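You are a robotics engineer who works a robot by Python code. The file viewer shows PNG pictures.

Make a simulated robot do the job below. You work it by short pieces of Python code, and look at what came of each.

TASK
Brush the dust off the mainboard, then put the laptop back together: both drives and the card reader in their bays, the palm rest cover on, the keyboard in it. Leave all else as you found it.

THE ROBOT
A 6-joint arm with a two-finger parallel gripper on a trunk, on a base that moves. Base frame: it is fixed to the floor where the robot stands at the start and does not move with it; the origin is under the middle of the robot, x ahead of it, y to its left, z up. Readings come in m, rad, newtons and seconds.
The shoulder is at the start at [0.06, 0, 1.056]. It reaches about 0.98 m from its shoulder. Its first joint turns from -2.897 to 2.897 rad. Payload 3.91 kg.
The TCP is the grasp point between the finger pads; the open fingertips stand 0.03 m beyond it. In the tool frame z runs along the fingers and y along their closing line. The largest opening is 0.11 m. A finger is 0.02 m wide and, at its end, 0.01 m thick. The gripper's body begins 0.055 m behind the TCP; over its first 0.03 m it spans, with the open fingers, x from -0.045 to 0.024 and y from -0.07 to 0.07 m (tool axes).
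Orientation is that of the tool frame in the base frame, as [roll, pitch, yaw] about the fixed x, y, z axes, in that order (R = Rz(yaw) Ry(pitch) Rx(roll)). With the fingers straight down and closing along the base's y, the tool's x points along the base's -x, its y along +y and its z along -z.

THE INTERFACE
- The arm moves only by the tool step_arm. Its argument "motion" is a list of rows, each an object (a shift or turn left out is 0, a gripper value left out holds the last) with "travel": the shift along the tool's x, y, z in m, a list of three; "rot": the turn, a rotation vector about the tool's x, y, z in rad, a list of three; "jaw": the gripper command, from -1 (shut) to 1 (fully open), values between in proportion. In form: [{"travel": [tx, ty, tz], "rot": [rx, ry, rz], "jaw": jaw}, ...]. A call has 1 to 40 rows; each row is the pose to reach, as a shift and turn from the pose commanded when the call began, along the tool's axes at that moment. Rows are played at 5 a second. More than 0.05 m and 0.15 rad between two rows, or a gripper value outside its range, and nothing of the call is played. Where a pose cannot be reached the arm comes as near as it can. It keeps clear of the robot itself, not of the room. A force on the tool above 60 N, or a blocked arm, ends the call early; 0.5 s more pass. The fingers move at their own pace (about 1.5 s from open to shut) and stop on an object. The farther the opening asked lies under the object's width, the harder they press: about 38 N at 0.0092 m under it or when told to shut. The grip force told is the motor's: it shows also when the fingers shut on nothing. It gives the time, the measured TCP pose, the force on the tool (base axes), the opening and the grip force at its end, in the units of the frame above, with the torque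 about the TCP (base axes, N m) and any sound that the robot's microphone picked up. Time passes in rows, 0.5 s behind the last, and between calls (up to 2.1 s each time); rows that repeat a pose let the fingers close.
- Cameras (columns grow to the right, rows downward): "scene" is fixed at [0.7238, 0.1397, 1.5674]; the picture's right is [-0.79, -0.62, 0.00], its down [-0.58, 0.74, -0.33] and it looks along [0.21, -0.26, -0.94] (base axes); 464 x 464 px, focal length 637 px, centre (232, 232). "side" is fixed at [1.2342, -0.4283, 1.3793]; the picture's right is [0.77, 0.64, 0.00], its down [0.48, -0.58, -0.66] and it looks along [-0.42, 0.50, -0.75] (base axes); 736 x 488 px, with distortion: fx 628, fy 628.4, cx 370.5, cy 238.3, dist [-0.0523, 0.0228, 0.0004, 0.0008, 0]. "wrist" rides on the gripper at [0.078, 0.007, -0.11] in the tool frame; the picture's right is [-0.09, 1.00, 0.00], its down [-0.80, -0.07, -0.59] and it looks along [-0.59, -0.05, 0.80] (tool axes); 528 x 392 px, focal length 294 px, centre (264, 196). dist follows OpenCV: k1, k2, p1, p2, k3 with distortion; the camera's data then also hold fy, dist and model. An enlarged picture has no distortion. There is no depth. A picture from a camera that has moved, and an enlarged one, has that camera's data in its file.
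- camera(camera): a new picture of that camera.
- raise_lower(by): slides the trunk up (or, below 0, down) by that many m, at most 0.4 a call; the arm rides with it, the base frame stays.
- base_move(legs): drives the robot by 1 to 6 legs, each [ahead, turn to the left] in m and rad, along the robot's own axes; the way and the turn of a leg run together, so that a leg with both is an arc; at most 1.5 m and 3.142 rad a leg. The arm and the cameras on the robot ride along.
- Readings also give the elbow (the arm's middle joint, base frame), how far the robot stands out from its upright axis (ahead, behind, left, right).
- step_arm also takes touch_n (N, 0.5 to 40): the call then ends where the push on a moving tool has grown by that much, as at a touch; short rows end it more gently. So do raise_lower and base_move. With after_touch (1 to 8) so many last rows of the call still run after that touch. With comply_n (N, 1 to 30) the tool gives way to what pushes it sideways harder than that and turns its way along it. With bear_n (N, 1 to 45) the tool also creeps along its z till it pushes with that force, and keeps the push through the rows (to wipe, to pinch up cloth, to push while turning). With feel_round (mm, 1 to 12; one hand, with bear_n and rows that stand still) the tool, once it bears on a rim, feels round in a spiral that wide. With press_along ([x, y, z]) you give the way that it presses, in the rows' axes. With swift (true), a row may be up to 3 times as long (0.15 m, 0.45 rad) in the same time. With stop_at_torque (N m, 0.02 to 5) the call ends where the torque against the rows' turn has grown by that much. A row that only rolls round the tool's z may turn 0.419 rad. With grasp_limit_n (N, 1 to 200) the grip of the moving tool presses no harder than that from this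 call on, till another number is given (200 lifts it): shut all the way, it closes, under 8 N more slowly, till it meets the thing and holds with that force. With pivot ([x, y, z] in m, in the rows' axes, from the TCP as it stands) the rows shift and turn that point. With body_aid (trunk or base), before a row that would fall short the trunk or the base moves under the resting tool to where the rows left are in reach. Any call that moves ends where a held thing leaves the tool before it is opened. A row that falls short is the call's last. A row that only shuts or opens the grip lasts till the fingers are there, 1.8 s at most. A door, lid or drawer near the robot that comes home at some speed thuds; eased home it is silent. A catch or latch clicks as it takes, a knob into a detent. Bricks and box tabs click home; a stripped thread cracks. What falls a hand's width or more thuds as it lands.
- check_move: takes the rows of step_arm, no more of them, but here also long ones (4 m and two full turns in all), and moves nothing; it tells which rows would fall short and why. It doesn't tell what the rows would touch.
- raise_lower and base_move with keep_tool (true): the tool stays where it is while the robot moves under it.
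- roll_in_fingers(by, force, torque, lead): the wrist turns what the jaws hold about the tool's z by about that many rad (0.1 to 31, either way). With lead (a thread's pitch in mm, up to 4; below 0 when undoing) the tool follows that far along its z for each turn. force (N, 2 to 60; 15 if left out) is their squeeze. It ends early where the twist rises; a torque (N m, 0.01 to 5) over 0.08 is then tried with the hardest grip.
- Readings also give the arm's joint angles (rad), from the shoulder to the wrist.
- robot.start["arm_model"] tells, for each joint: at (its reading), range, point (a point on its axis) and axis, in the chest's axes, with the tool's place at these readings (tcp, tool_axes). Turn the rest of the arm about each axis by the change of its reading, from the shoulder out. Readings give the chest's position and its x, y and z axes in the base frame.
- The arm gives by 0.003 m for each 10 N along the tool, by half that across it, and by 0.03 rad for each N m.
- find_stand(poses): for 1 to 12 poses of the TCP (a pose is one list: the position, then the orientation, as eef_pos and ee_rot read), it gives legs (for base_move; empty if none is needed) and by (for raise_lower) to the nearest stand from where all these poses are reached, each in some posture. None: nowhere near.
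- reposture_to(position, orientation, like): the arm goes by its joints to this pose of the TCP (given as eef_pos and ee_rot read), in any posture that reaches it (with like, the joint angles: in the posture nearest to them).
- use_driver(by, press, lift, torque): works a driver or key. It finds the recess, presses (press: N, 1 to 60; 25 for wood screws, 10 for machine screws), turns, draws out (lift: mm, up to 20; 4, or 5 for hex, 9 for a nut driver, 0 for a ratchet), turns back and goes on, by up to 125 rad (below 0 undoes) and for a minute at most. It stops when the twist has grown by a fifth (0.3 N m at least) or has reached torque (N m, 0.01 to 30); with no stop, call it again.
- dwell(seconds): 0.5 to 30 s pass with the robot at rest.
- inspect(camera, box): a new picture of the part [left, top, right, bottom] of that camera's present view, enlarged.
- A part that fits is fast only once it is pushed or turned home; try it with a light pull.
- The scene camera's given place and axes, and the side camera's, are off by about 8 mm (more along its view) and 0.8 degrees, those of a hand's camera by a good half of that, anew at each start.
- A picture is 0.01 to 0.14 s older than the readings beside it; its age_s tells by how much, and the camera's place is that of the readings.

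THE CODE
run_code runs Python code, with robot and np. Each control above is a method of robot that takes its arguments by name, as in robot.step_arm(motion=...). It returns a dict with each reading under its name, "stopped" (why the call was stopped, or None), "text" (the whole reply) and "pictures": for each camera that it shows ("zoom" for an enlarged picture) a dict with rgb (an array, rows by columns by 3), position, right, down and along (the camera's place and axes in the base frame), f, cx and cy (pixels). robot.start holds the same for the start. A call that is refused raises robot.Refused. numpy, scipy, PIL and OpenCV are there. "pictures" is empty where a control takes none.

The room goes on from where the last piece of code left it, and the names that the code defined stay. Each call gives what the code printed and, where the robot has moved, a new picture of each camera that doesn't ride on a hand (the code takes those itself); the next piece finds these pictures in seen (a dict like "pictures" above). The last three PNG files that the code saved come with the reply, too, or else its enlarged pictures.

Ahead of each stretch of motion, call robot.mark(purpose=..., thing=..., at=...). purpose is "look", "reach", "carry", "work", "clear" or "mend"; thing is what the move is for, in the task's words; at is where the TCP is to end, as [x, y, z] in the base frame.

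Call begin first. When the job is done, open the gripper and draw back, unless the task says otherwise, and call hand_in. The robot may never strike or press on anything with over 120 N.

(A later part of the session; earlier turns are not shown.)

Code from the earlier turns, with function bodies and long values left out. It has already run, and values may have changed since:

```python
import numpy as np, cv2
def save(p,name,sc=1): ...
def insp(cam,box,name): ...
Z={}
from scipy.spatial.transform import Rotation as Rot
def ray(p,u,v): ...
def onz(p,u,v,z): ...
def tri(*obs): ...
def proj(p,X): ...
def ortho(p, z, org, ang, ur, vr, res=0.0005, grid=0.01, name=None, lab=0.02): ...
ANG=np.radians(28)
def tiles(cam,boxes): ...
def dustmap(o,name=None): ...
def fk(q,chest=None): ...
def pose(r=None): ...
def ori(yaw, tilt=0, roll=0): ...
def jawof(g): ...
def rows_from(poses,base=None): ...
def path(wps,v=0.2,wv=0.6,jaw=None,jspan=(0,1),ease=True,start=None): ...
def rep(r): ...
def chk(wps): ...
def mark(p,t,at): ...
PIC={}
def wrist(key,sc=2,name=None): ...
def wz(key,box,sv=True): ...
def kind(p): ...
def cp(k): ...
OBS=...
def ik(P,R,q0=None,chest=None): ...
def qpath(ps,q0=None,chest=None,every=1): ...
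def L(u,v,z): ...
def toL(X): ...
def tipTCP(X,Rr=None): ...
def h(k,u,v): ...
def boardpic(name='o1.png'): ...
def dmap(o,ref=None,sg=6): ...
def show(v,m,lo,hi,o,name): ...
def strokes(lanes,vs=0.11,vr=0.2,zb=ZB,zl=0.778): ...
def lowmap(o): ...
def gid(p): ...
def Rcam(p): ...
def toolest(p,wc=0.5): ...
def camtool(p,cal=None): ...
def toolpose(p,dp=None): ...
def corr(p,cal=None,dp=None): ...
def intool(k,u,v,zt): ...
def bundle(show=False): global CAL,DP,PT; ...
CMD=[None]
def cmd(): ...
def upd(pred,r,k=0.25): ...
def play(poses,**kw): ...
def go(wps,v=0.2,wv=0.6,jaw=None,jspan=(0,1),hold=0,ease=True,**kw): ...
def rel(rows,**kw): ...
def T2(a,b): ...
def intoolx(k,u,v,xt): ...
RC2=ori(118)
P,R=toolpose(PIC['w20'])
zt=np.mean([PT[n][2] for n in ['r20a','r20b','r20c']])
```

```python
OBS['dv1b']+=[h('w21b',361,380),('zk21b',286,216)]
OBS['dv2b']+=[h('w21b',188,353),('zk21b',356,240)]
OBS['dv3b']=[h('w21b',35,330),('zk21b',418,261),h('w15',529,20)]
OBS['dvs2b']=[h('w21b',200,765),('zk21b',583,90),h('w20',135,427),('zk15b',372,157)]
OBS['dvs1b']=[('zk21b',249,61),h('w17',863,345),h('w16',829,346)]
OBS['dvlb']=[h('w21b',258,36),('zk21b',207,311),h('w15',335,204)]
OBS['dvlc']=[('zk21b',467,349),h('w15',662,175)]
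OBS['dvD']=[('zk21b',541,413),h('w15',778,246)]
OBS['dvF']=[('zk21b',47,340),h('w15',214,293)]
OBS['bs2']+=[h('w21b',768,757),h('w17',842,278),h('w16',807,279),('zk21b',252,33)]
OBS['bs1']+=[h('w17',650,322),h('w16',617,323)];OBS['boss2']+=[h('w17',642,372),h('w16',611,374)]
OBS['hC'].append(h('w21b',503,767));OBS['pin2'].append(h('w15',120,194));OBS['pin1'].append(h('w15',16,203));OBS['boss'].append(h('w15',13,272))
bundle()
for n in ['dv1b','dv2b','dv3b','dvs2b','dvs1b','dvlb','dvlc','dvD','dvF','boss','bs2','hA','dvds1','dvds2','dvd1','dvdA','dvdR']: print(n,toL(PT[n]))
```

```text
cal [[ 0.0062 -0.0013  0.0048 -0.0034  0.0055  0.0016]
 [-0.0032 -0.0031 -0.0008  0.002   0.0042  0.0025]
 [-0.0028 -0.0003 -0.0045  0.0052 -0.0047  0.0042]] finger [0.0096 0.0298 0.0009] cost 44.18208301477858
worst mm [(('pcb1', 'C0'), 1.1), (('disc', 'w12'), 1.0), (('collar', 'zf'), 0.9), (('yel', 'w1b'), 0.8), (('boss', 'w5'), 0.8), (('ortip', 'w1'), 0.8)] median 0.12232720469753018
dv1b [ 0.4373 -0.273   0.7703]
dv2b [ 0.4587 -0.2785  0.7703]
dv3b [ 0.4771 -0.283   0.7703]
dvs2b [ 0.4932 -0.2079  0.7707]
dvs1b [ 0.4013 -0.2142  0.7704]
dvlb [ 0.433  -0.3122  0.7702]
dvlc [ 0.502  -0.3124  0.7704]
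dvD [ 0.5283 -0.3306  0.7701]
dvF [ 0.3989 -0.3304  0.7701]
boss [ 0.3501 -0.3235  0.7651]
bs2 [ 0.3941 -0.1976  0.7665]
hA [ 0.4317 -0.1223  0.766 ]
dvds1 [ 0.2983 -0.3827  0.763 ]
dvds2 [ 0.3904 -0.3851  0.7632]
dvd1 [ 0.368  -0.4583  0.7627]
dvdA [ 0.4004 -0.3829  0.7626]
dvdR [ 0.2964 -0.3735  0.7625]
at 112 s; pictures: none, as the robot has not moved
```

```python
P,R=cmd()
mark('clear','card reader',P+[0,0,0.02])
rel([([0,0,0],None,jawof(0.0265))],grasp_limit_n=200)
e=L(0.463,-0.262,0.80)
mark('reach','optical drive',e)
go([(P+[0,0,0.018],R),(L(0.44,-0.257,0.82),RC2),(L(0.463,-0.262,0.807),RC2)],v=0.12)
mark('work','optical drive',e)
r=go([(L(0.463,-0.262,0.793),RC2)],v=0.02,touch_n=12)
Z['k']=insp('side',[130,95,250,175],'z1.png');PIC['zk22']=Z['k'];wrist('w22');
```

```text
t 112.9 pos [0.4414, -0.0386, 0.797] rot [-3.138, 0.001, -1.078] F [-0.1, -0.5, 0.0] T [0.01, 0.02, 0.01] gap 0.0272 gf 0.1 stop None
   q [0.101, 0.635, 0.0, 2.29, 0.007, 0.216, -2.169] chest [0.0012, 0.0015, 1.0563]
   > mean force: [0.21, 0.23, 0.46]
   > joints allow a turn about the tool's z of: [5.236, -0.873]
   L [ 0.3716 -0.2413  0.797 ] cmdL [ 0.3734 -0.2417  0.7974]
t 114.7 pos [0.5313, -0.015, 0.806] rot [-3.14, 0.001, -1.089] F [-0.3, -0.3, 0.4] T [0.01, -0.01, -0.01] gap 0.0272 gf 0.0 stop None
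   q [0.031, 0.707, 0.0, 2.023, 0.002, 0.41, -2.086] chest [0.0013, 0.0015, 1.0564]
   > joints allow a turn about the tool's z of: [5.061, -0.873]
   L [ 0.4621 -0.2627  0.806 ] cmdL [ 0.4628 -0.2622  0.8068]
t 116.2 pos [0.531, -0.0143, 0.8004] rot [-3.14, 0.001, -1.089] F [-0.5, 0.5, 2.8] T [-0.01, 0.01, 0.0] gap 0.027 gf 0.0 stop stopped in row 5: the force on the tool changed by as much as was asked; the commanded pose now lies on the row's line, as far along as the tool got
   q [0.031, 0.721, 0.0, 2.019, 0.002, 0.398, -2.086] chest [0.0012, 0.0014, 1.0563]
   > joints allow a turn about the tool's z of: [5.061, -0.873]
   > stopped in row 5: the force on the tool changed by as much as was asked; the commanded pose now lies on the row's line, as far along as the tool got
   L [ 0.4621 -0.2619  0.8004] cmdL [ 0.4621 -0.2619  0.8004]
z1.png (486, 736, 3) {'position': array([ 1.2342, -0.4283,  1.3793]), 'right': array([0.7653, 0.6437, 0.    ]), 'down': array([ 0.4837, -0.5751, -0.6598]), 'along': array([-0.4247,  0.5049, -0.7515]), 'f': 3755.0, 'cx': 1456.0, 'cy': 865.4, 'age_s': 0.121}
at 116 s; pictures: scene, side, z1.png, w22.png
```

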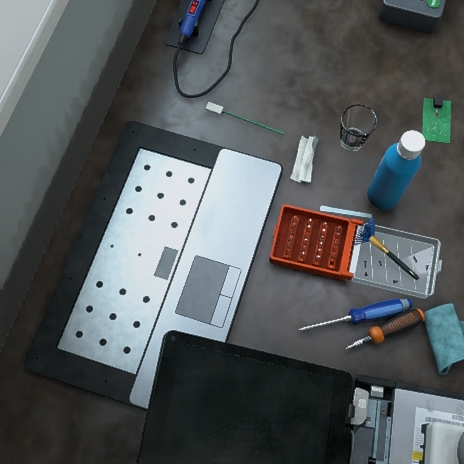

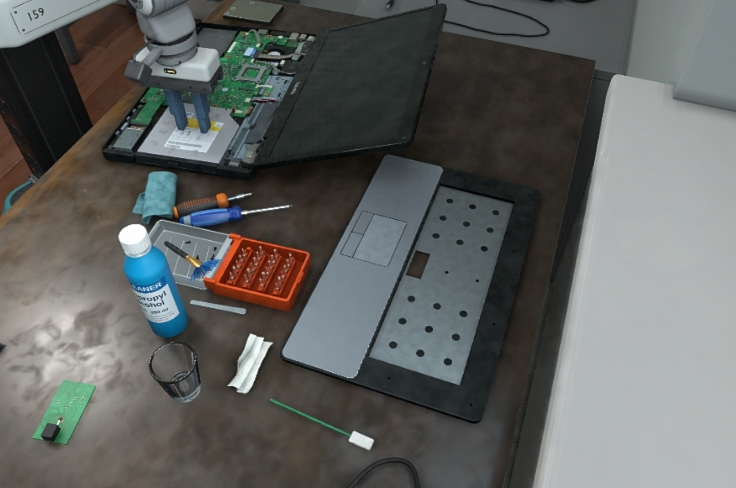

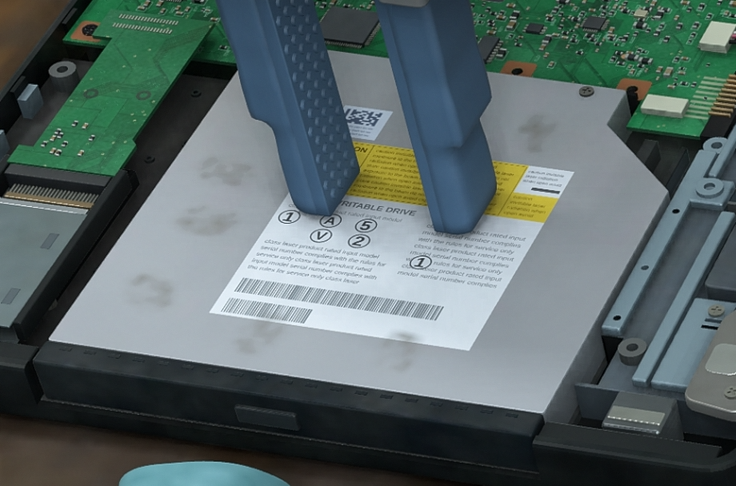

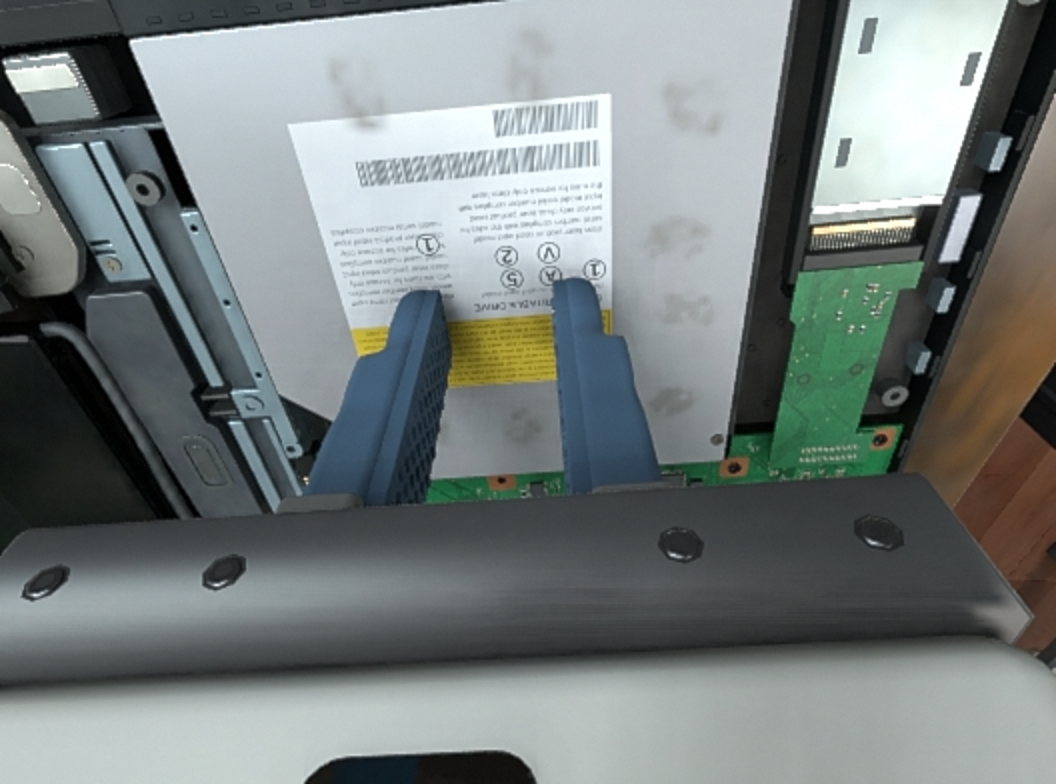

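```python
P,R=cmd()
mark('work','optical drive',P+R@[-0.003,0,0])
r=rel([([0,0,0],)]*3+[([-0.001,0,0],),([-0.002,0,0],),([-0.003,0,0],),([-0.004,0,0],),([-0.004,0,0],),([-0.004,0,0],)],bear_n=25)
CMD[0]=(pose()[0],R)
Z['k']=insp('side',[130,95,250,175],'z1.png');PIC['zk23']=Z['k']
```

```text
t 118.2 pos [0.5309, -0.014, 0.8002] rot [-3.138, -0.01, -1.089] F [3.1, -10.3, 23.5] T [-0.22, 0.12, 0.08] gap 0.0272 gf 0.1 stop None
   q [0.026, 0.723, 0.0, 2.021, -0.017, 0.393, -2.063] chest [-0.0005, -0.0015, 1.0561]
   > mean force: [3.3, -9.8, 24.79]
   > joints allow a turn about the tool's z of: [5.061, -0.873]
   L [ 0.4622 -0.2616  0.8002] cmdL [ 0.4622 -0.2579  0.8004]
z1.png (486, 736, 3) {'position': array([ 1.2342, -0.4283,  1.3793]), 'right': array([0.7653, 0.6437, 0.    ]), 'down': array([ 0.4837, -0.5751, -0.6598]), 'along': array([-0.4247,  0.5049, -0.7515]), 'f': 3755.0, 'cx': 1456.0, 'cy': 865.4, 'age_s': 0.127}
at 118 s; pictures: scene, side, z1.png
```

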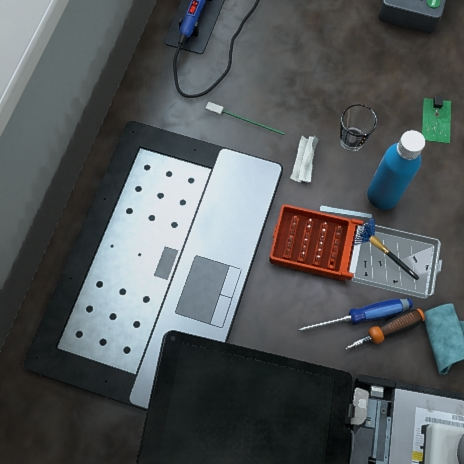

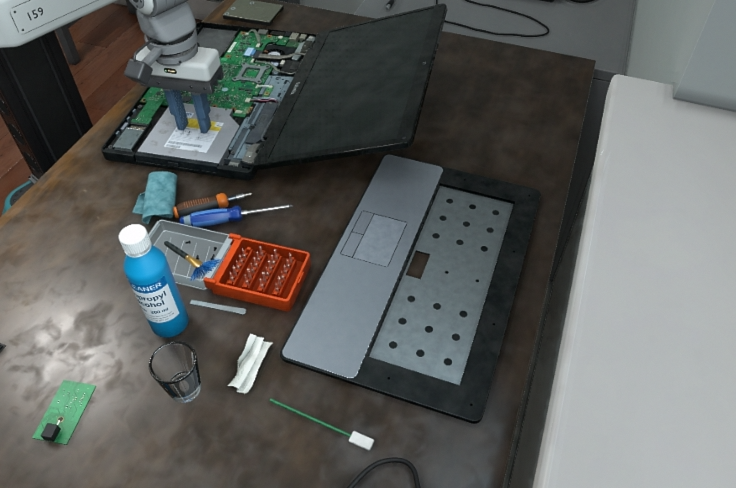

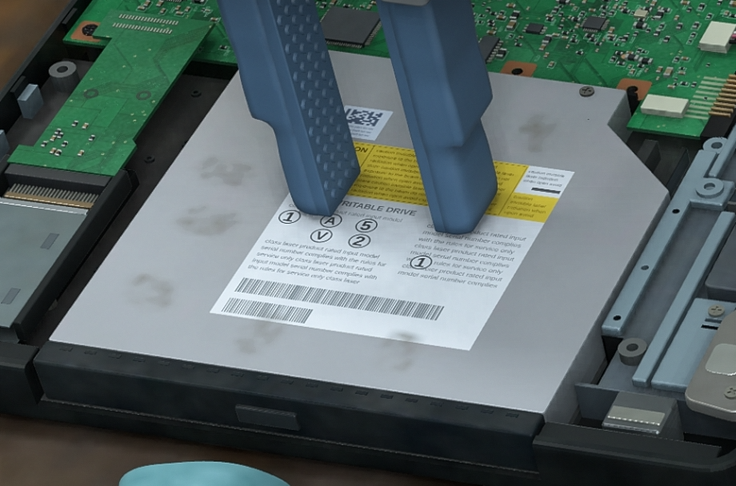

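```python
OBS['hd1']=[h('w7b',249,129),('zhdd',245,94)];OBS['hd2']=[h('w7b',460,156),('zhdd',288,57)];OBS['hd3']=[h('w7b',721,405),('zhdd',413,22)]
OBS['hd4']=[h('w7b',814,116),('zb',386,2)] if False else OBS['hd3'];del OBS['hd4']
OBS['bar1'].append(h('w7a',130,246));OBS['bar2'].append(h('w7a',181,701))
OBS['sp1']=[h('w7a',310,141),('zbay',135,263)];OBS['sp2']=[h('w7a',643,113),('zbay',205,170)]
OBS['boss3']=[h('w7a',812,102),('zbay',240,133)];OBS['bs3']=[h('w7a',91,182),('zbay',96,330)]
OBS['hA'].append(h('w7',165,504))
OBS['fwL']=[h('w7a',907,130),('zbay',274,109)];OBS['fwR']=[h('w7a',142,188),('zbay',112,320)]
OBS['bwR']=[h('w7a',221,725),('zbay',402,349)];OBS['bwL']=[h('w7a',936,682),('zbay',545,139)]
bundle()
for n in ['hd1','hd2','hd3','bar1','bar2','sp1','sp2','boss3','bs3','fwL','fwR','bwR','bwL']: print(n,toL(PT[n]))
zh=PT['hd1'][2]-0.0003
for uv in [(200,73),(843,83),(166,668),(776,780)]: print('hdd w',toL(onz(cp('w7b'),uv[0]/2,uv[1]/2,zh)))
for uv in [(220,99),(530,152),(622,39)]: print('hdd s',toL(onz(cp('zhdd'),*uv,zh)))
ortho([cp('w7'),cp('w7a'),cp('w7b')],0.7655,(0,0),ANG,(0.32,0.45),(-0.09,0.06),res=0.00015,grid=0.005,lab=0.01,name='o1.png');
ortho([cp('S0'),cp('zb'),cp('zhdd'),cp('zbay')],0.7655,(0,0),ANG,(0.32,0.45),(-0.09,0.06),res=0.00015,grid=0.005,lab=0.01,name='o2.png');
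```

```text
cal [[ 0.0062 -0.0014  0.0049 -0.0036  0.0052  0.0019]
 [-0.0037 -0.0026  0.0004  0.0026  0.0043  0.0029]
 [-0.0026 -0.0003 -0.0034  0.0051 -0.0043  0.0044]] finger [0.0096 0.0298 0.0009] cost 48.74244210537151
worst mm [(('pcb1', 'C0'), 1.1), (('collar', 'zf'), 0.9), (('disc', 'w12'), 0.9), (('yel', 'w1b'), 0.8), (('ortip', 'w1'), 0.8), (('boss', 'w5'), 0.8)] median 0.11809475430161856
hd1 [0.3783 0.0961 0.7593]
hd2 [0.3832 0.1188 0.7594]
hd3 [0.4128 0.1465 0.7595]
bar1 [ 0.3581 -0.066   0.7671]
bar2 [ 0.4215 -0.0661  0.7674]
sp1 [ 0.3466 -0.0401  0.7663]
sp2 [0.3467 0.0049 0.7663]
boss3 [0.3467 0.0273 0.7641]
bs3 [ 0.3494 -0.0707  0.7665]
fwL [0.3514 0.0396 0.7646]
fwR [ 0.3506 -0.0642  0.7654]
bwR [ 0.4256 -0.0617  0.7655]
bwL [0.4263 0.039  0.7652]
hdd w [0.3718 0.0911 0.759 ]
hdd w [0.3784 0.1598 0.759 ]
hdd w [0.4389 0.0849 0.759 ]
hdd w [0.4564 0.1526 0.759 ]
hdd s [0.3719 0.0922 0.759 ]
hdd s [0.4704 0.0823 0.759 ]
hdd s [0.4772 0.1503 0.759 ]
at 118 s; pictures: o1.png, o2.png
```

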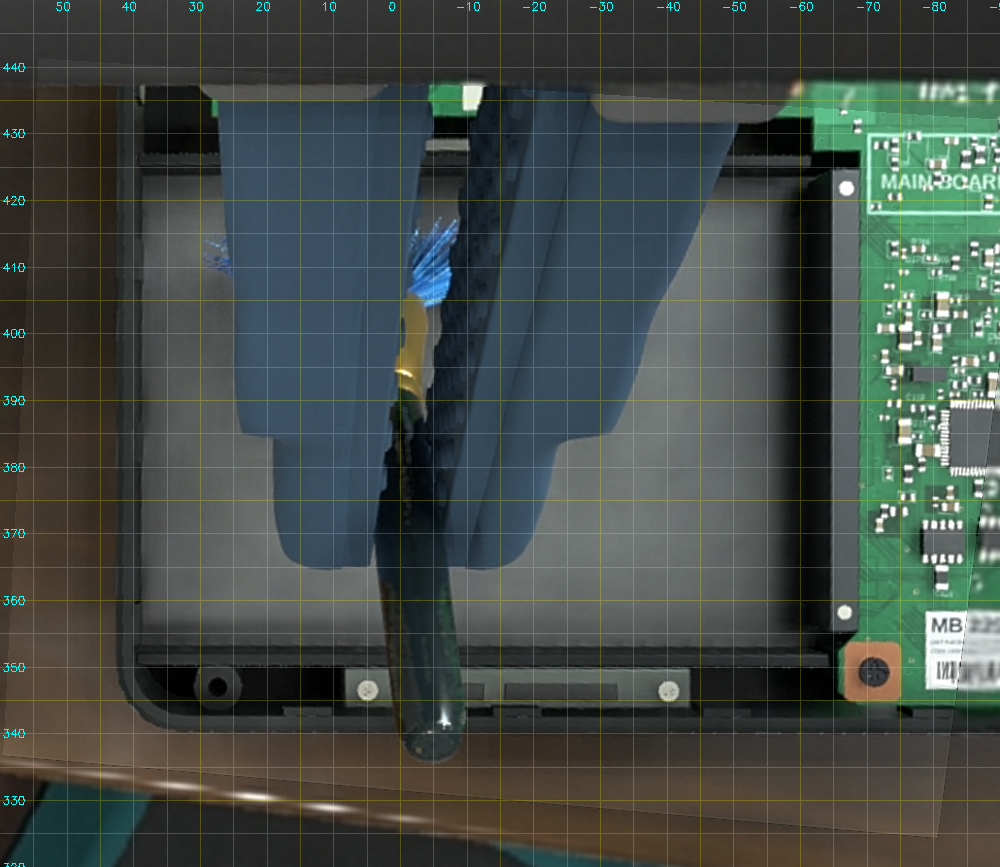

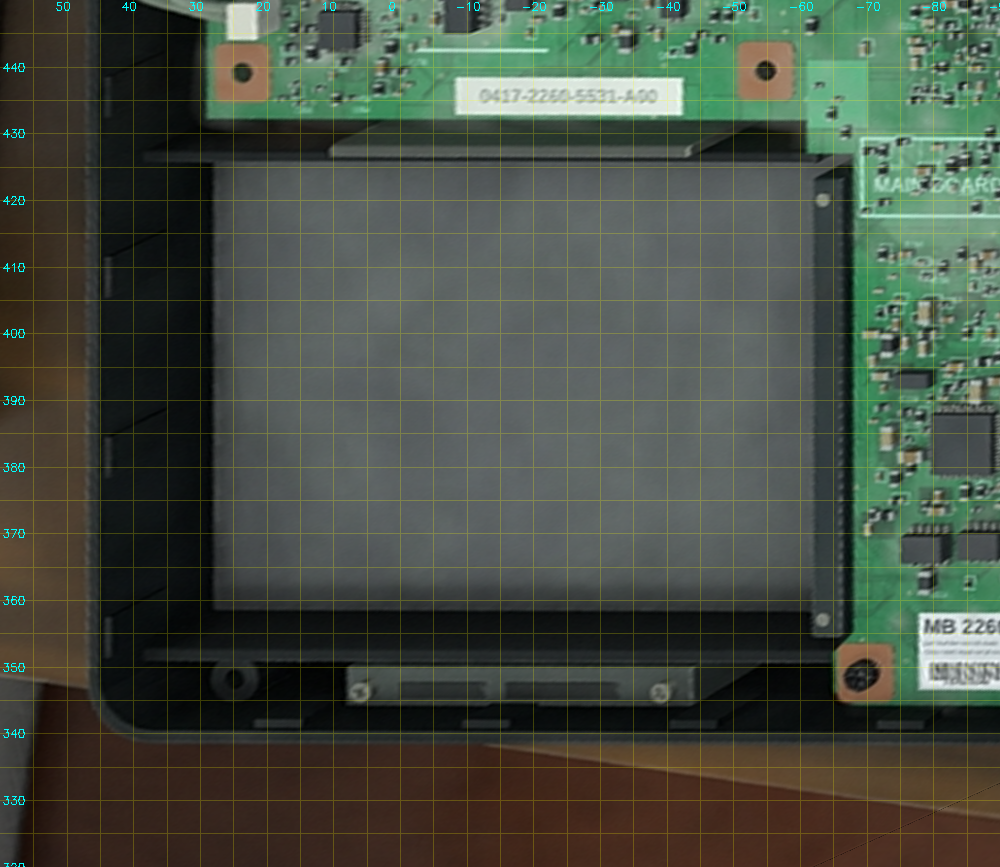

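```python
P,R=cmd()
CMD[0]=(P+[0,0,-0.006],R)
RH=ori(28-5.4);GH=L(0.4245,0.1209,0.785)
mark('reach','hard drive',GH)
go([(P+[0,0,0.025],R),(L(0.45,-0.12,0.85),ori(82)),(L(0.428,0.08,0.845),ori(30)),(GH+[0,0,0.03],RH)],v=0.22,jaw=jawof(0.082),jspan=(0.15,0.8),hold=1)
wrist('w24');wz('w24a',[130,40,390,270]);Z['k']=insp('side',[190,0,300,72],'z1.png');PIC['zk24']=Z['k']
```

```text
t 122.4 pos [0.3168, 0.3097, 0.8101] rot [3.141, -0.001, -2.745] F [0.6, 0.5, -0.1] T [0.0, 0.02, 0.01] gap 0.082 gf 0.1 stop None
   q [-0.88, 0.614, 0.0, 2.241, 0.0, 0.284, 0.483] chest [0.0002, 0.0001, 1.0548]
   > joints allow a turn about the tool's z of: [2.443, -3.491]
   L [0.4251 0.1247 0.8101] cmdL [0.425  0.124  0.8111]
z1.png (486, 736, 3) {'position': array([ 1.2342, -0.4283,  1.3793]), 'right': array([0.7653, 0.6437, 0.    ]), 'down': array([ 0.4837, -0.5751, -0.6598]), 'along': array([-0.4247,  0.5049, -0.7515]), 'f': 4126.6, 'cx': 1200.9, 'cy': 1583.6, 'age_s': 0.134}
at 122 s; pictures: scene, side, w24.png, w24a.png, z1.png
```

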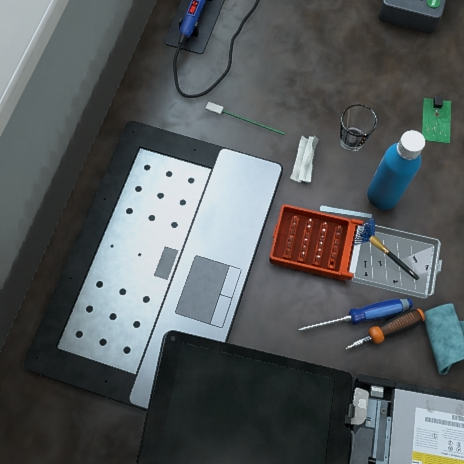

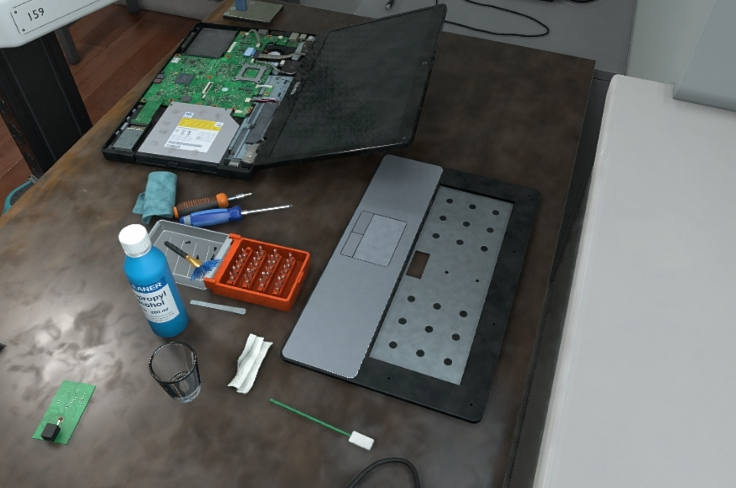

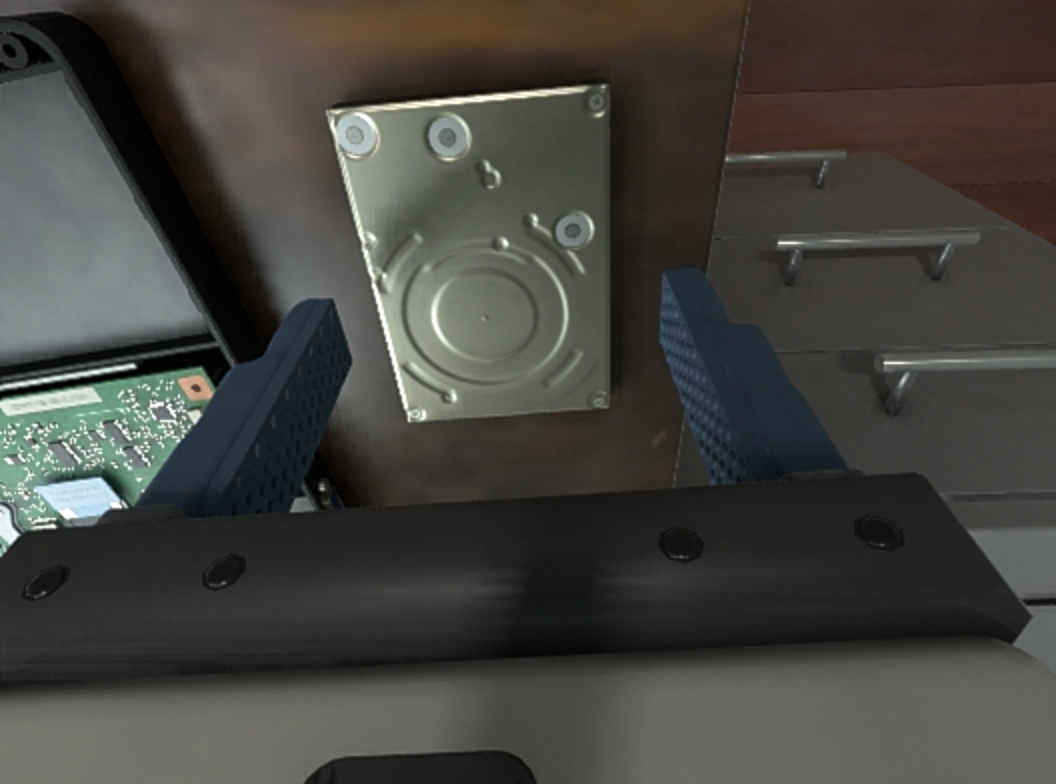

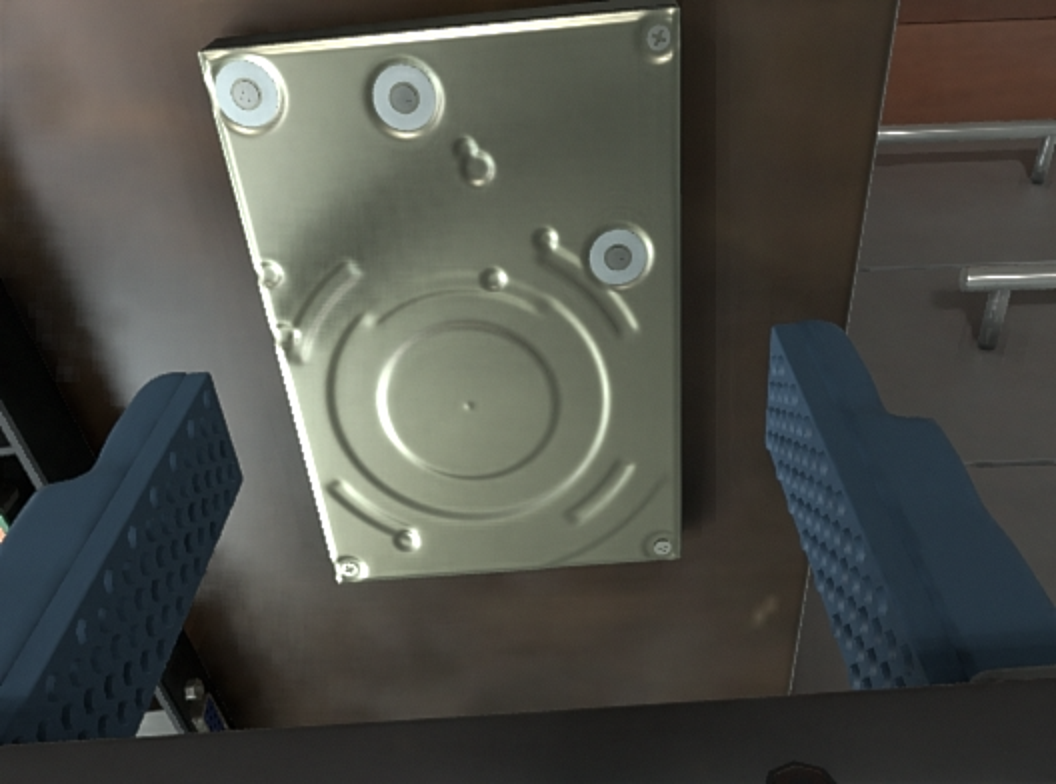

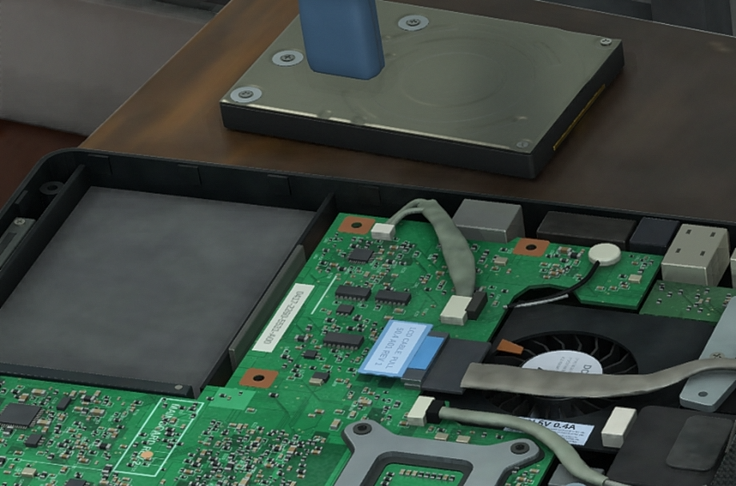

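```python
OBS['hd1'].append(h('w24a',246,93));OBS['hd2'].append(h('w24a',404,97));OBS['hd3'].append(h('w24a',618,257));OBS['boss3'].append(h('w24',9,50))
OBS['hd5']=[h('w24a',662,547),('zhdd',606,41)];OBS['hd6']=[h('w24a',348,569),('zhdd',523,144)]
OBS['hE']=[h('w24',196,388),('zhdd',357,226)]
bundle()
for n in ['hd1','hd2','hd3','hd5','hd6','hE']: print(n,toL(PT[n]))
P,R=toolpose(PIC['w24']);CMD[0]=(P,cmd()[1]);print(toL(P))
zt=P[2]-(np.mean([PT[n][2] for n in ['hd1','hd2','hd3','hd5','hd6']])-0.0002);print(zt)
c=np.array([intool('w24a',*uv,zt) for uv in [(199,51),(680,8),(680,558),(338,582)]]);print(c,c.mean(0))
ax=(c[0]+c[1]-c[2]-c[3]);an=np.arctan2(ax[1],ax[0]);print('ang',np.degrees(an))
m=c.mean(0);dz=zt+0.004-0.03
r=rel([([m[0]*0.7,m[1]*0.7,dz*0.3],[0,0,an]),([m[0],m[1],dz*0.7],[0,0,an]),([m[0],m[1],dz],[0,0,an])],touch_n=4)
if not r['stopped']: r=rel([([0,0,0],None,-1)])
wz('w25a',[130,40,390,270]);Z['k']=insp('side',[190,0,300,72],'z1.png')
```

```text
cal [[ 0.0063 -0.0012  0.0047 -0.0032  0.0046  0.0026]
 [-0.0044 -0.0028 -0.0005  0.0021  0.0051  0.0037]
 [-0.0026 -0.0004 -0.0039  0.0054 -0.0042  0.0054]] finger [0.0096 0.0297 0.0009] cost 51.20831520294027
worst mm [(('pcb1', 'C0'), 1.0), (('collar', 'zf'), 0.9), (('disc', 'w12'), 0.9), (('yel', 'w1b'), 0.8), (('ortip', 'w1'), 0.8), (('boss', 'w5'), 0.7)] median 0.11680013210519691
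hd1 [0.3789 0.0961 0.7594]
hd2 [0.3837 0.1188 0.7595]
hd3 [0.4135 0.1465 0.7595]
hd5 [0.4739 0.1472 0.7597]
hd6 [0.468  0.0849 0.7598]
hE [0.4405 0.0226 0.7662]
[0.4251 0.1245 0.811 ]
0.05162782216210726
[[ 0.0494 -0.0378  0.0516]
 [ 0.0489  0.0311  0.0516]
 [-0.0498  0.0307  0.0516]
 [-0.0497 -0.0384  0.0516]] [-0.0003 -0.0036  0.0516]
ang 0.3198791346455593
t 123.8 pos [0.3189, 0.3057, 0.7867] rot [3.14, 0.001, -2.753] F [-0.2, 2.0, -0.3] T [0.0, 0.01, -0.02] gap 0.082 gf 0.0 stop None
   q [-0.867, 0.681, 0.0, 2.238, 0.005, 0.223, 0.473] chest [0.0004, 0.0001, 1.0548]
   > joints allow a turn about the tool's z of: [2.443, -3.491]
   L [0.4251 0.1202 0.7867] cmdL [0.4251 0.1207 0.7857]
t 125.0 pos [0.3184, 0.3054, 0.7868] rot [3.14, 0.002, -2.753] F [0.0, 0.1, 1.6] T [0.0, -0.02, -0.01] gap 0.0688 gf 37.5 stop None
   q [-0.867, 0.681, 0.0, 2.239, 0.007, 0.22, 0.473] chest [0.0002, 0.0, 1.0548]
   > mean force: [-0.12, -0.18, 0.47]
   > joints allow a turn about the tool's z of: [2.443, -3.491]
   L [0.4245 0.1202 0.7868] cmdL [0.4249 0.1206 0.786 ]
z1.png (486, 736, 3) {'position': array([ 1.2342, -0.4283,  1.3793]), 'right': array([0.7653, 0.6437, 0.    ]), 'down': array([ 0.4837, -0.5751, -0.6598]), 'along': array([-0.4247,  0.5049, -0.7515]), 'f': 4126.6, 'cx': 1200.9, 'cy': 1583.6, 'age_s': 0.115}
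at 125 s; pictures: scene, side, w25a.png, z1.png
```

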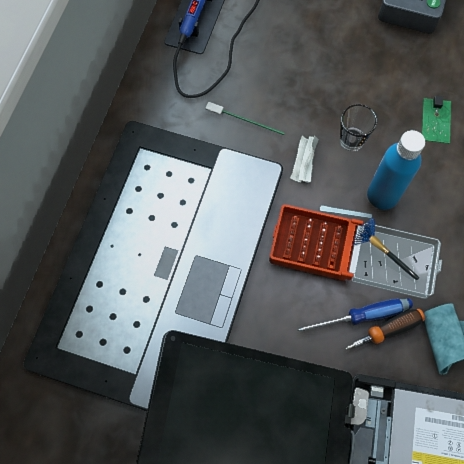

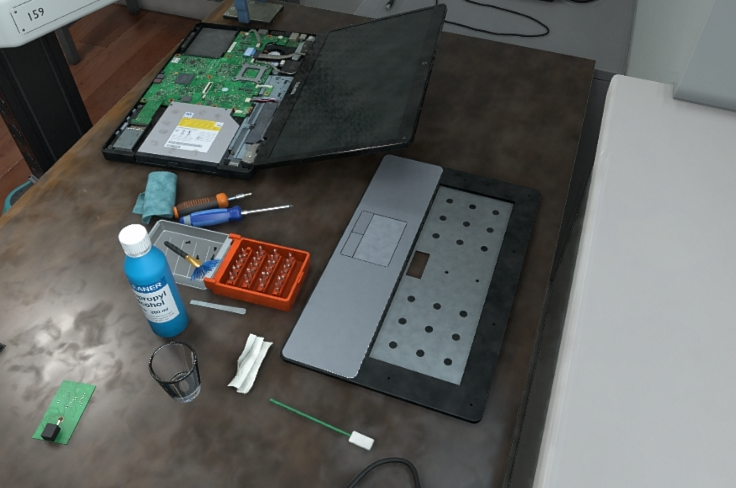

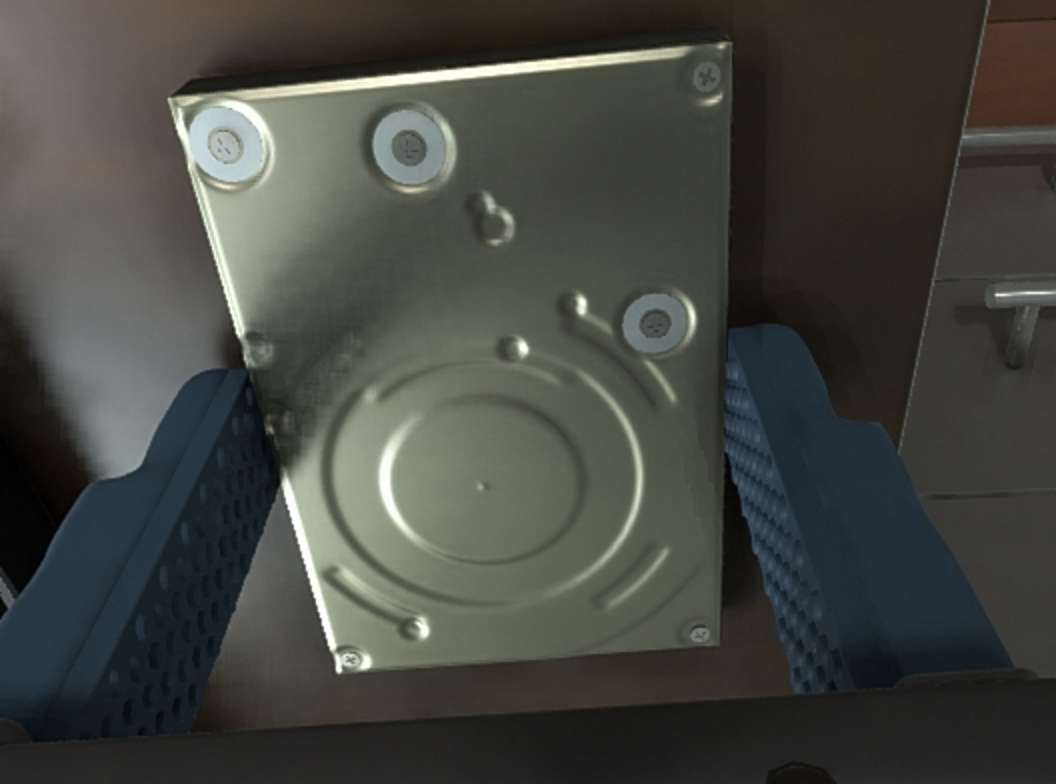

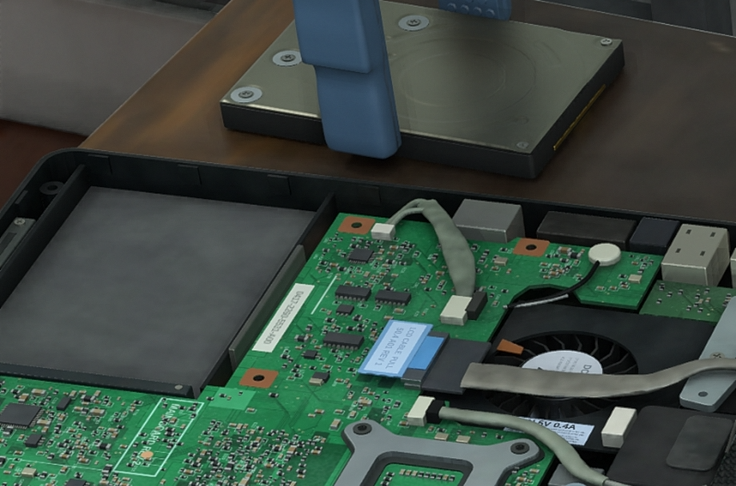

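```python
zt=0.0262
c=np.array([intool('w25a',*uv,zt) for uv in [(168,97),(732,42),(720,645),(337,673)]]);print(c,c.mean(0))
P,R=cmd();RH2=ori(28-90)
BH=L(0.3892,-0.0125,0.808)
mark('carry','hard drive',BH-[0,0,0.01])
go([(P+[0,0,0.028],R),(L(0.41,0.06,0.828),ori(-15)),(L(0.39,-0.008,0.822),ori(-59)),(BH,RH2)],v=0.12,hold=2)
wrist('w26');wz('w26a',[120,20,400,270]);Z['k']=insp('side',[160,5,270,80],'z1.png');PIC['zk26']=Z['k']
```

```text
[[ 0.0489 -0.0349  0.0262]
 [ 0.049   0.0344  0.0262]
 [-0.05    0.0349  0.0262]
 [-0.0506 -0.0347  0.0262]] [-0.0007 -0.0001  0.0262]
t 128.9 pos [0.3476, 0.1715, 0.8063] rot [-3.139, 0.002, 2.065] F [0.5, -0.1, -1.5] T [-0.01, -0.04, -0.03] gap 0.0688 gf 38.1 stop None
   q [-0.536, 0.567, 0.0, 2.433, -0.014, 0.143, 1.628] chest [0.0003, 0.0, 1.0548]
   > mean force: [-0.3, -0.08, -0.87]
   > joints allow a turn about the tool's z of: [1.396, -4.712]
   L [ 0.3874 -0.0118  0.8063] cmdL [ 0.3888 -0.0123  0.8076]
z1.png (486, 736, 3) {'position': array([ 1.2342, -0.4283,  1.3793]), 'right': array([0.7653, 0.6437, 0.    ]), 'down': array([ 0.4837, -0.5751, -0.6598]), 'along': array([-0.4247,  0.5049, -0.7515]), 'f': 3955.6, 'cx': 1357.9, 'cy': 1487.7, 'age_s': 0.12}
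at 129 s; pictures: scene, side, w26.png, w26a.png, z1.png
```

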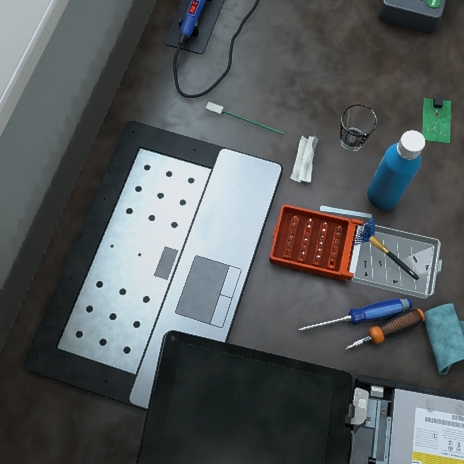

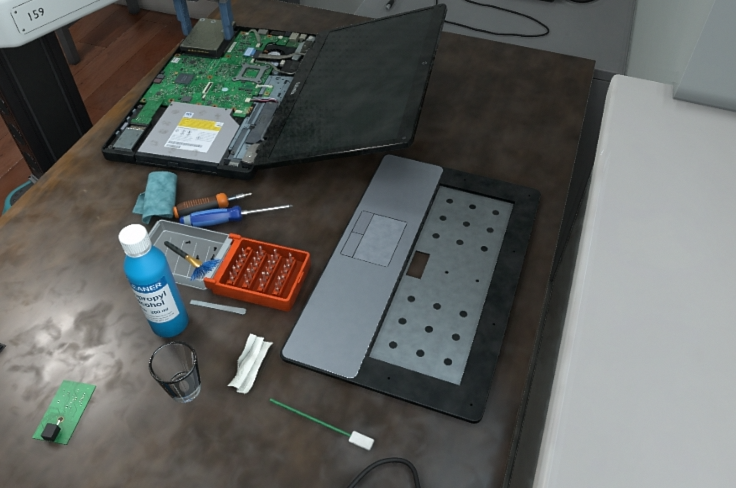

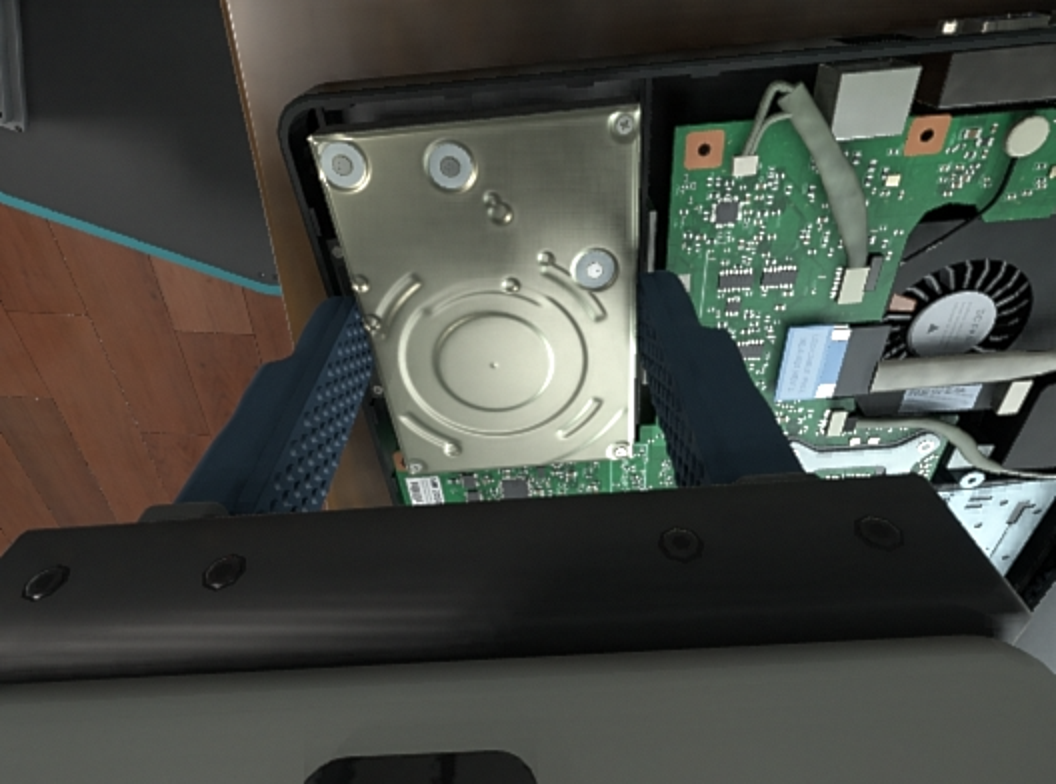

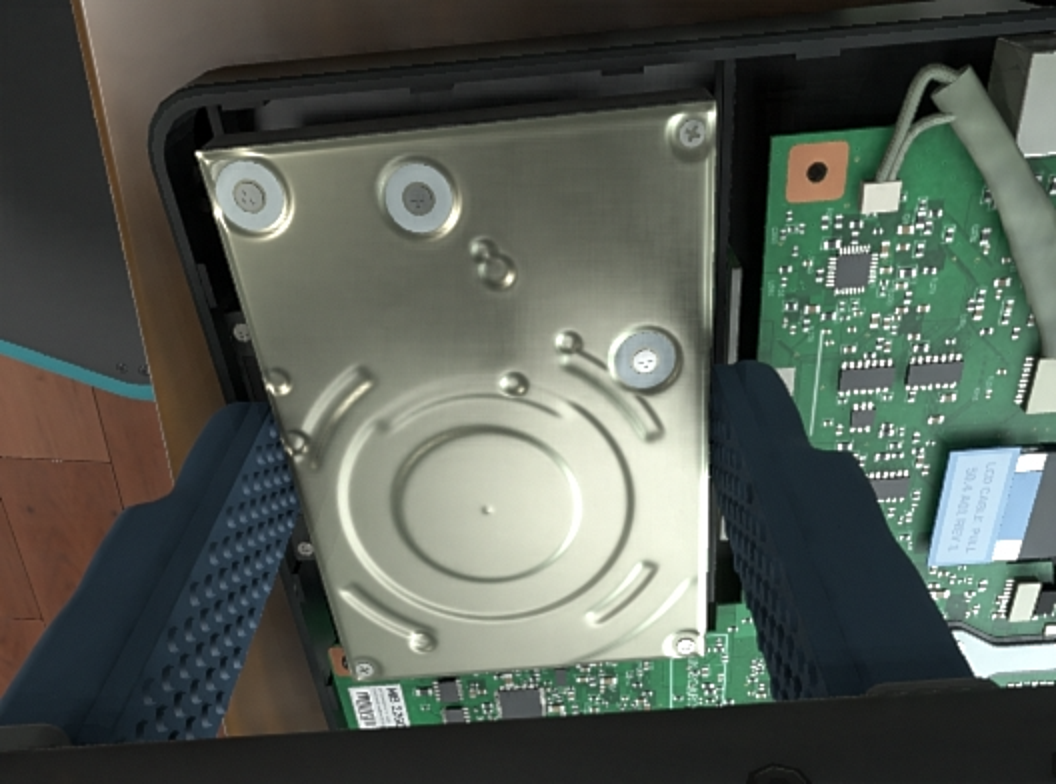

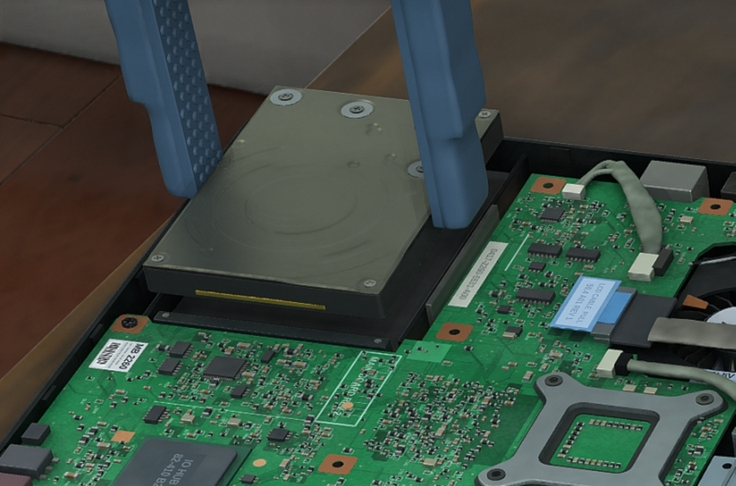

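```python
OBS['hE']+=[h('w26a',816,172),('zk26',548,186)]
OBS['hF']=[h('w26',927,135),('zk26',716,207),('zhdd',532,247)]
OBS['sp1'].append(h('w26a',306,549));OBS['sp2'].append(h('w26a',241,333))
OBS['cpu2'].append(h('w26',926,444))
OBS['bar1'].append(('zk26',164,315));OBS['bar2'].append(('zk26',378,342))
OBS['h26a']=[h('w26a',249,197),('zk26',285,97)];OBS['h26b']=[h('w26a',417,199),('zk26',356,109)];OBS['h26c']=[h('w26a',692,133),('zk26',484,114)]
OBS['h26d']=[h('w26a',364,669),('zk26',158,258)];OBS['h26e']=[h('w26a',686,644),('zk26',370,283)]
bundle()
for n in ['h26a','h26b','h26c','h26d','h26e','bar1','bar2','fwL','fwR','bwR','bwL','sp1','sp2']: print(n,toL(PT[n]))
P,R=toolpose(PIC['w26']);print('tool',toL(P),Rot.from_matrix(R).as_euler('xyz',degrees=True))
zt=np.mean([PT['h26'+n][2] for n in 'abcde'])-0.0002
c=np.array([toL(onz(cp('w26a'),uv[0]/2,uv[1]/2,zt)) for uv in [(196,152),(716,101),(703,654),(350,681)]]);print(c,c.mean(0))
for uv in [(207,107),(218,107),(717,62),(735,62),(716,200),(729,300),(470,79),(470,66),(470,88),(430,90)]: print(uv,toL(onz(cp('w26a'),uv[0]/2,uv[1]/2,0.7655)),toL(onz(cp('w26a'),uv[0]/2,uv[1]/2,0.7685)))
for uv in [(146,226),(197,718),(120,228),(905,190),(928,620)]: print('w7',uv,toL(onz(cp('w7a'),uv[0]/2,uv[1]/2,0.7672)))
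```

```text
cal [[ 0.0063 -0.0012  0.0047 -0.003   0.0044  0.003 ]
 [-0.0038 -0.0026 -0.0007  0.0019  0.0046  0.0044]
 [-0.003  -0.0005 -0.0039  0.0055 -0.0039  0.0057]] finger [0.0096 0.0296 0.0009] cost 138.07110417576732
worst mm [(('cpu2', 'w26'), 49.4), (('pcb1', 'C0'), 1.0), (('disc', 'w12'), 0.9), (('collar', 'zf'), 0.9), (('ortip', 'w1'), 0.8), (('yel', 'w1b'), 0.8)] median 0.11859832385100441
h26a [0.3591 0.0302 0.7808]
h26b [0.382  0.028  0.7808]
h26c [0.4195 0.0332 0.7807]
h26d [ 0.3573 -0.059   0.781 ]
h26e [ 0.4196 -0.0584  0.7805]
bar1 [ 0.3586 -0.0658  0.7672]
bar2 [ 0.422  -0.0659  0.7673]
fwL [0.352  0.0399 0.7646]
fwR [ 0.3511 -0.064   0.7654]
bwR [ 0.4261 -0.0615  0.7655]
bwL [0.427  0.0392 0.7651]
sp1 [ 0.3471 -0.0399  0.7663]
sp2 [0.3472 0.0051 0.7663]
tool [ 0.3885 -0.0124  0.8061] [-179.875     0.1003  118.2008]
[[ 0.3535  0.0364  0.7806]
 [ 0.4226  0.0368  0.7806]
 [ 0.423  -0.0612  0.7806]
 [ 0.3536 -0.0624  0.7806]] [ 0.3882 -0.0126  0.7806]
(207, 107) [0.3515 0.0392 0.7655] [0.3525 0.0397 0.7685]
(218, 107) [0.3531 0.0391 0.7655] [0.3541 0.0396 0.7685]
(717, 62) [0.425  0.0388 0.7655] [0.4246 0.0393 0.7685]
(735, 62) [0.4276 0.0386 0.7655] [0.427  0.0391 0.7685]
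(716, 200) [0.4255 0.0198 0.7655] [0.425  0.0207 0.7685]
(729, 300) [0.428  0.0036 0.7655] [0.4275 0.0048 0.7685]
(470, 79) [0.3899 0.0396 0.7655] [0.3902 0.0401 0.7685]
(470, 66) [0.3902 0.0413 0.7655] [0.3904 0.0417 0.7685]
(470, 88) [0.3898 0.0385 0.7655] [0.39   0.039  0.7685]
(430, 90) [0.384  0.0387 0.7655] [0.3844 0.0392 0.7685]
w7 (146, 226) [ 0.3564 -0.0633  0.7672]
w7 (197, 718) [ 0.4245 -0.0641  0.7672]
w7 (120, 228) [ 0.3564 -0.0669  0.7672]
w7 (905, 190) [0.3602 0.0389 0.7672]
w7 (928, 620) [0.4178 0.0384 0.7672]
at 129 s; pictures: none, as the robot has not moved
```

```python
OBS['cpu2'].pop();OBS['cpu4'].append(h('w26',926,444))
a=[0.0002,0.0008]
r=rel([(a+[0.002],),(a+[0.005],),(a+[0.008],),(a+[0.011],),(a+[0.013],)],touch_n=3)
wz('w27a',[120,20,400,270]);Z['k']=insp('side',[160,5,270,80],'z1.png')
```

```text
t 130.6 pos [0.3511, 0.1726, 0.7964] rot [-3.139, 0.002, 2.065] F [-0.7, -0.1, -0.7] T [-0.01, 0.01, 0.0] gap 0.0688 gf 37.8 stop stopped in row 5: the force on the tool changed by as much as was asked; the commanded pose now lies on the row's line, as far along as the tool got
   q [-0.538, 0.599, 0.0, 2.424, -0.017, 0.12, 1.632] chest [0.0004, 0.0, 1.0547]
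   > joints allow a turn about the tool's z of: [1.396, -4.712]
   > stopped in row 5: the force on the tool changed by as much as was asked; the commanded pose now lies on the row's line, as far along as the tool got
   L [ 0.391  -0.0124  0.7964] cmdL [ 0.391  -0.0124  0.7964]
z1.png (486, 736, 3) {'position': array([ 1.2342, -0.4283,  1.3793]), 'right': array([0.7653, 0.6437, 0.    ]), 'down': array([ 0.4837, -0.5751, -0.6598]), 'along': array([-0.4247,  0.5049, -0.7515]), 'f': 3955.6, 'cx': 1357.9, 'cy': 1487.7, 'age_s': 0.123}
at 131 s; pictures: scene, side, w27a.png, z1.png
```

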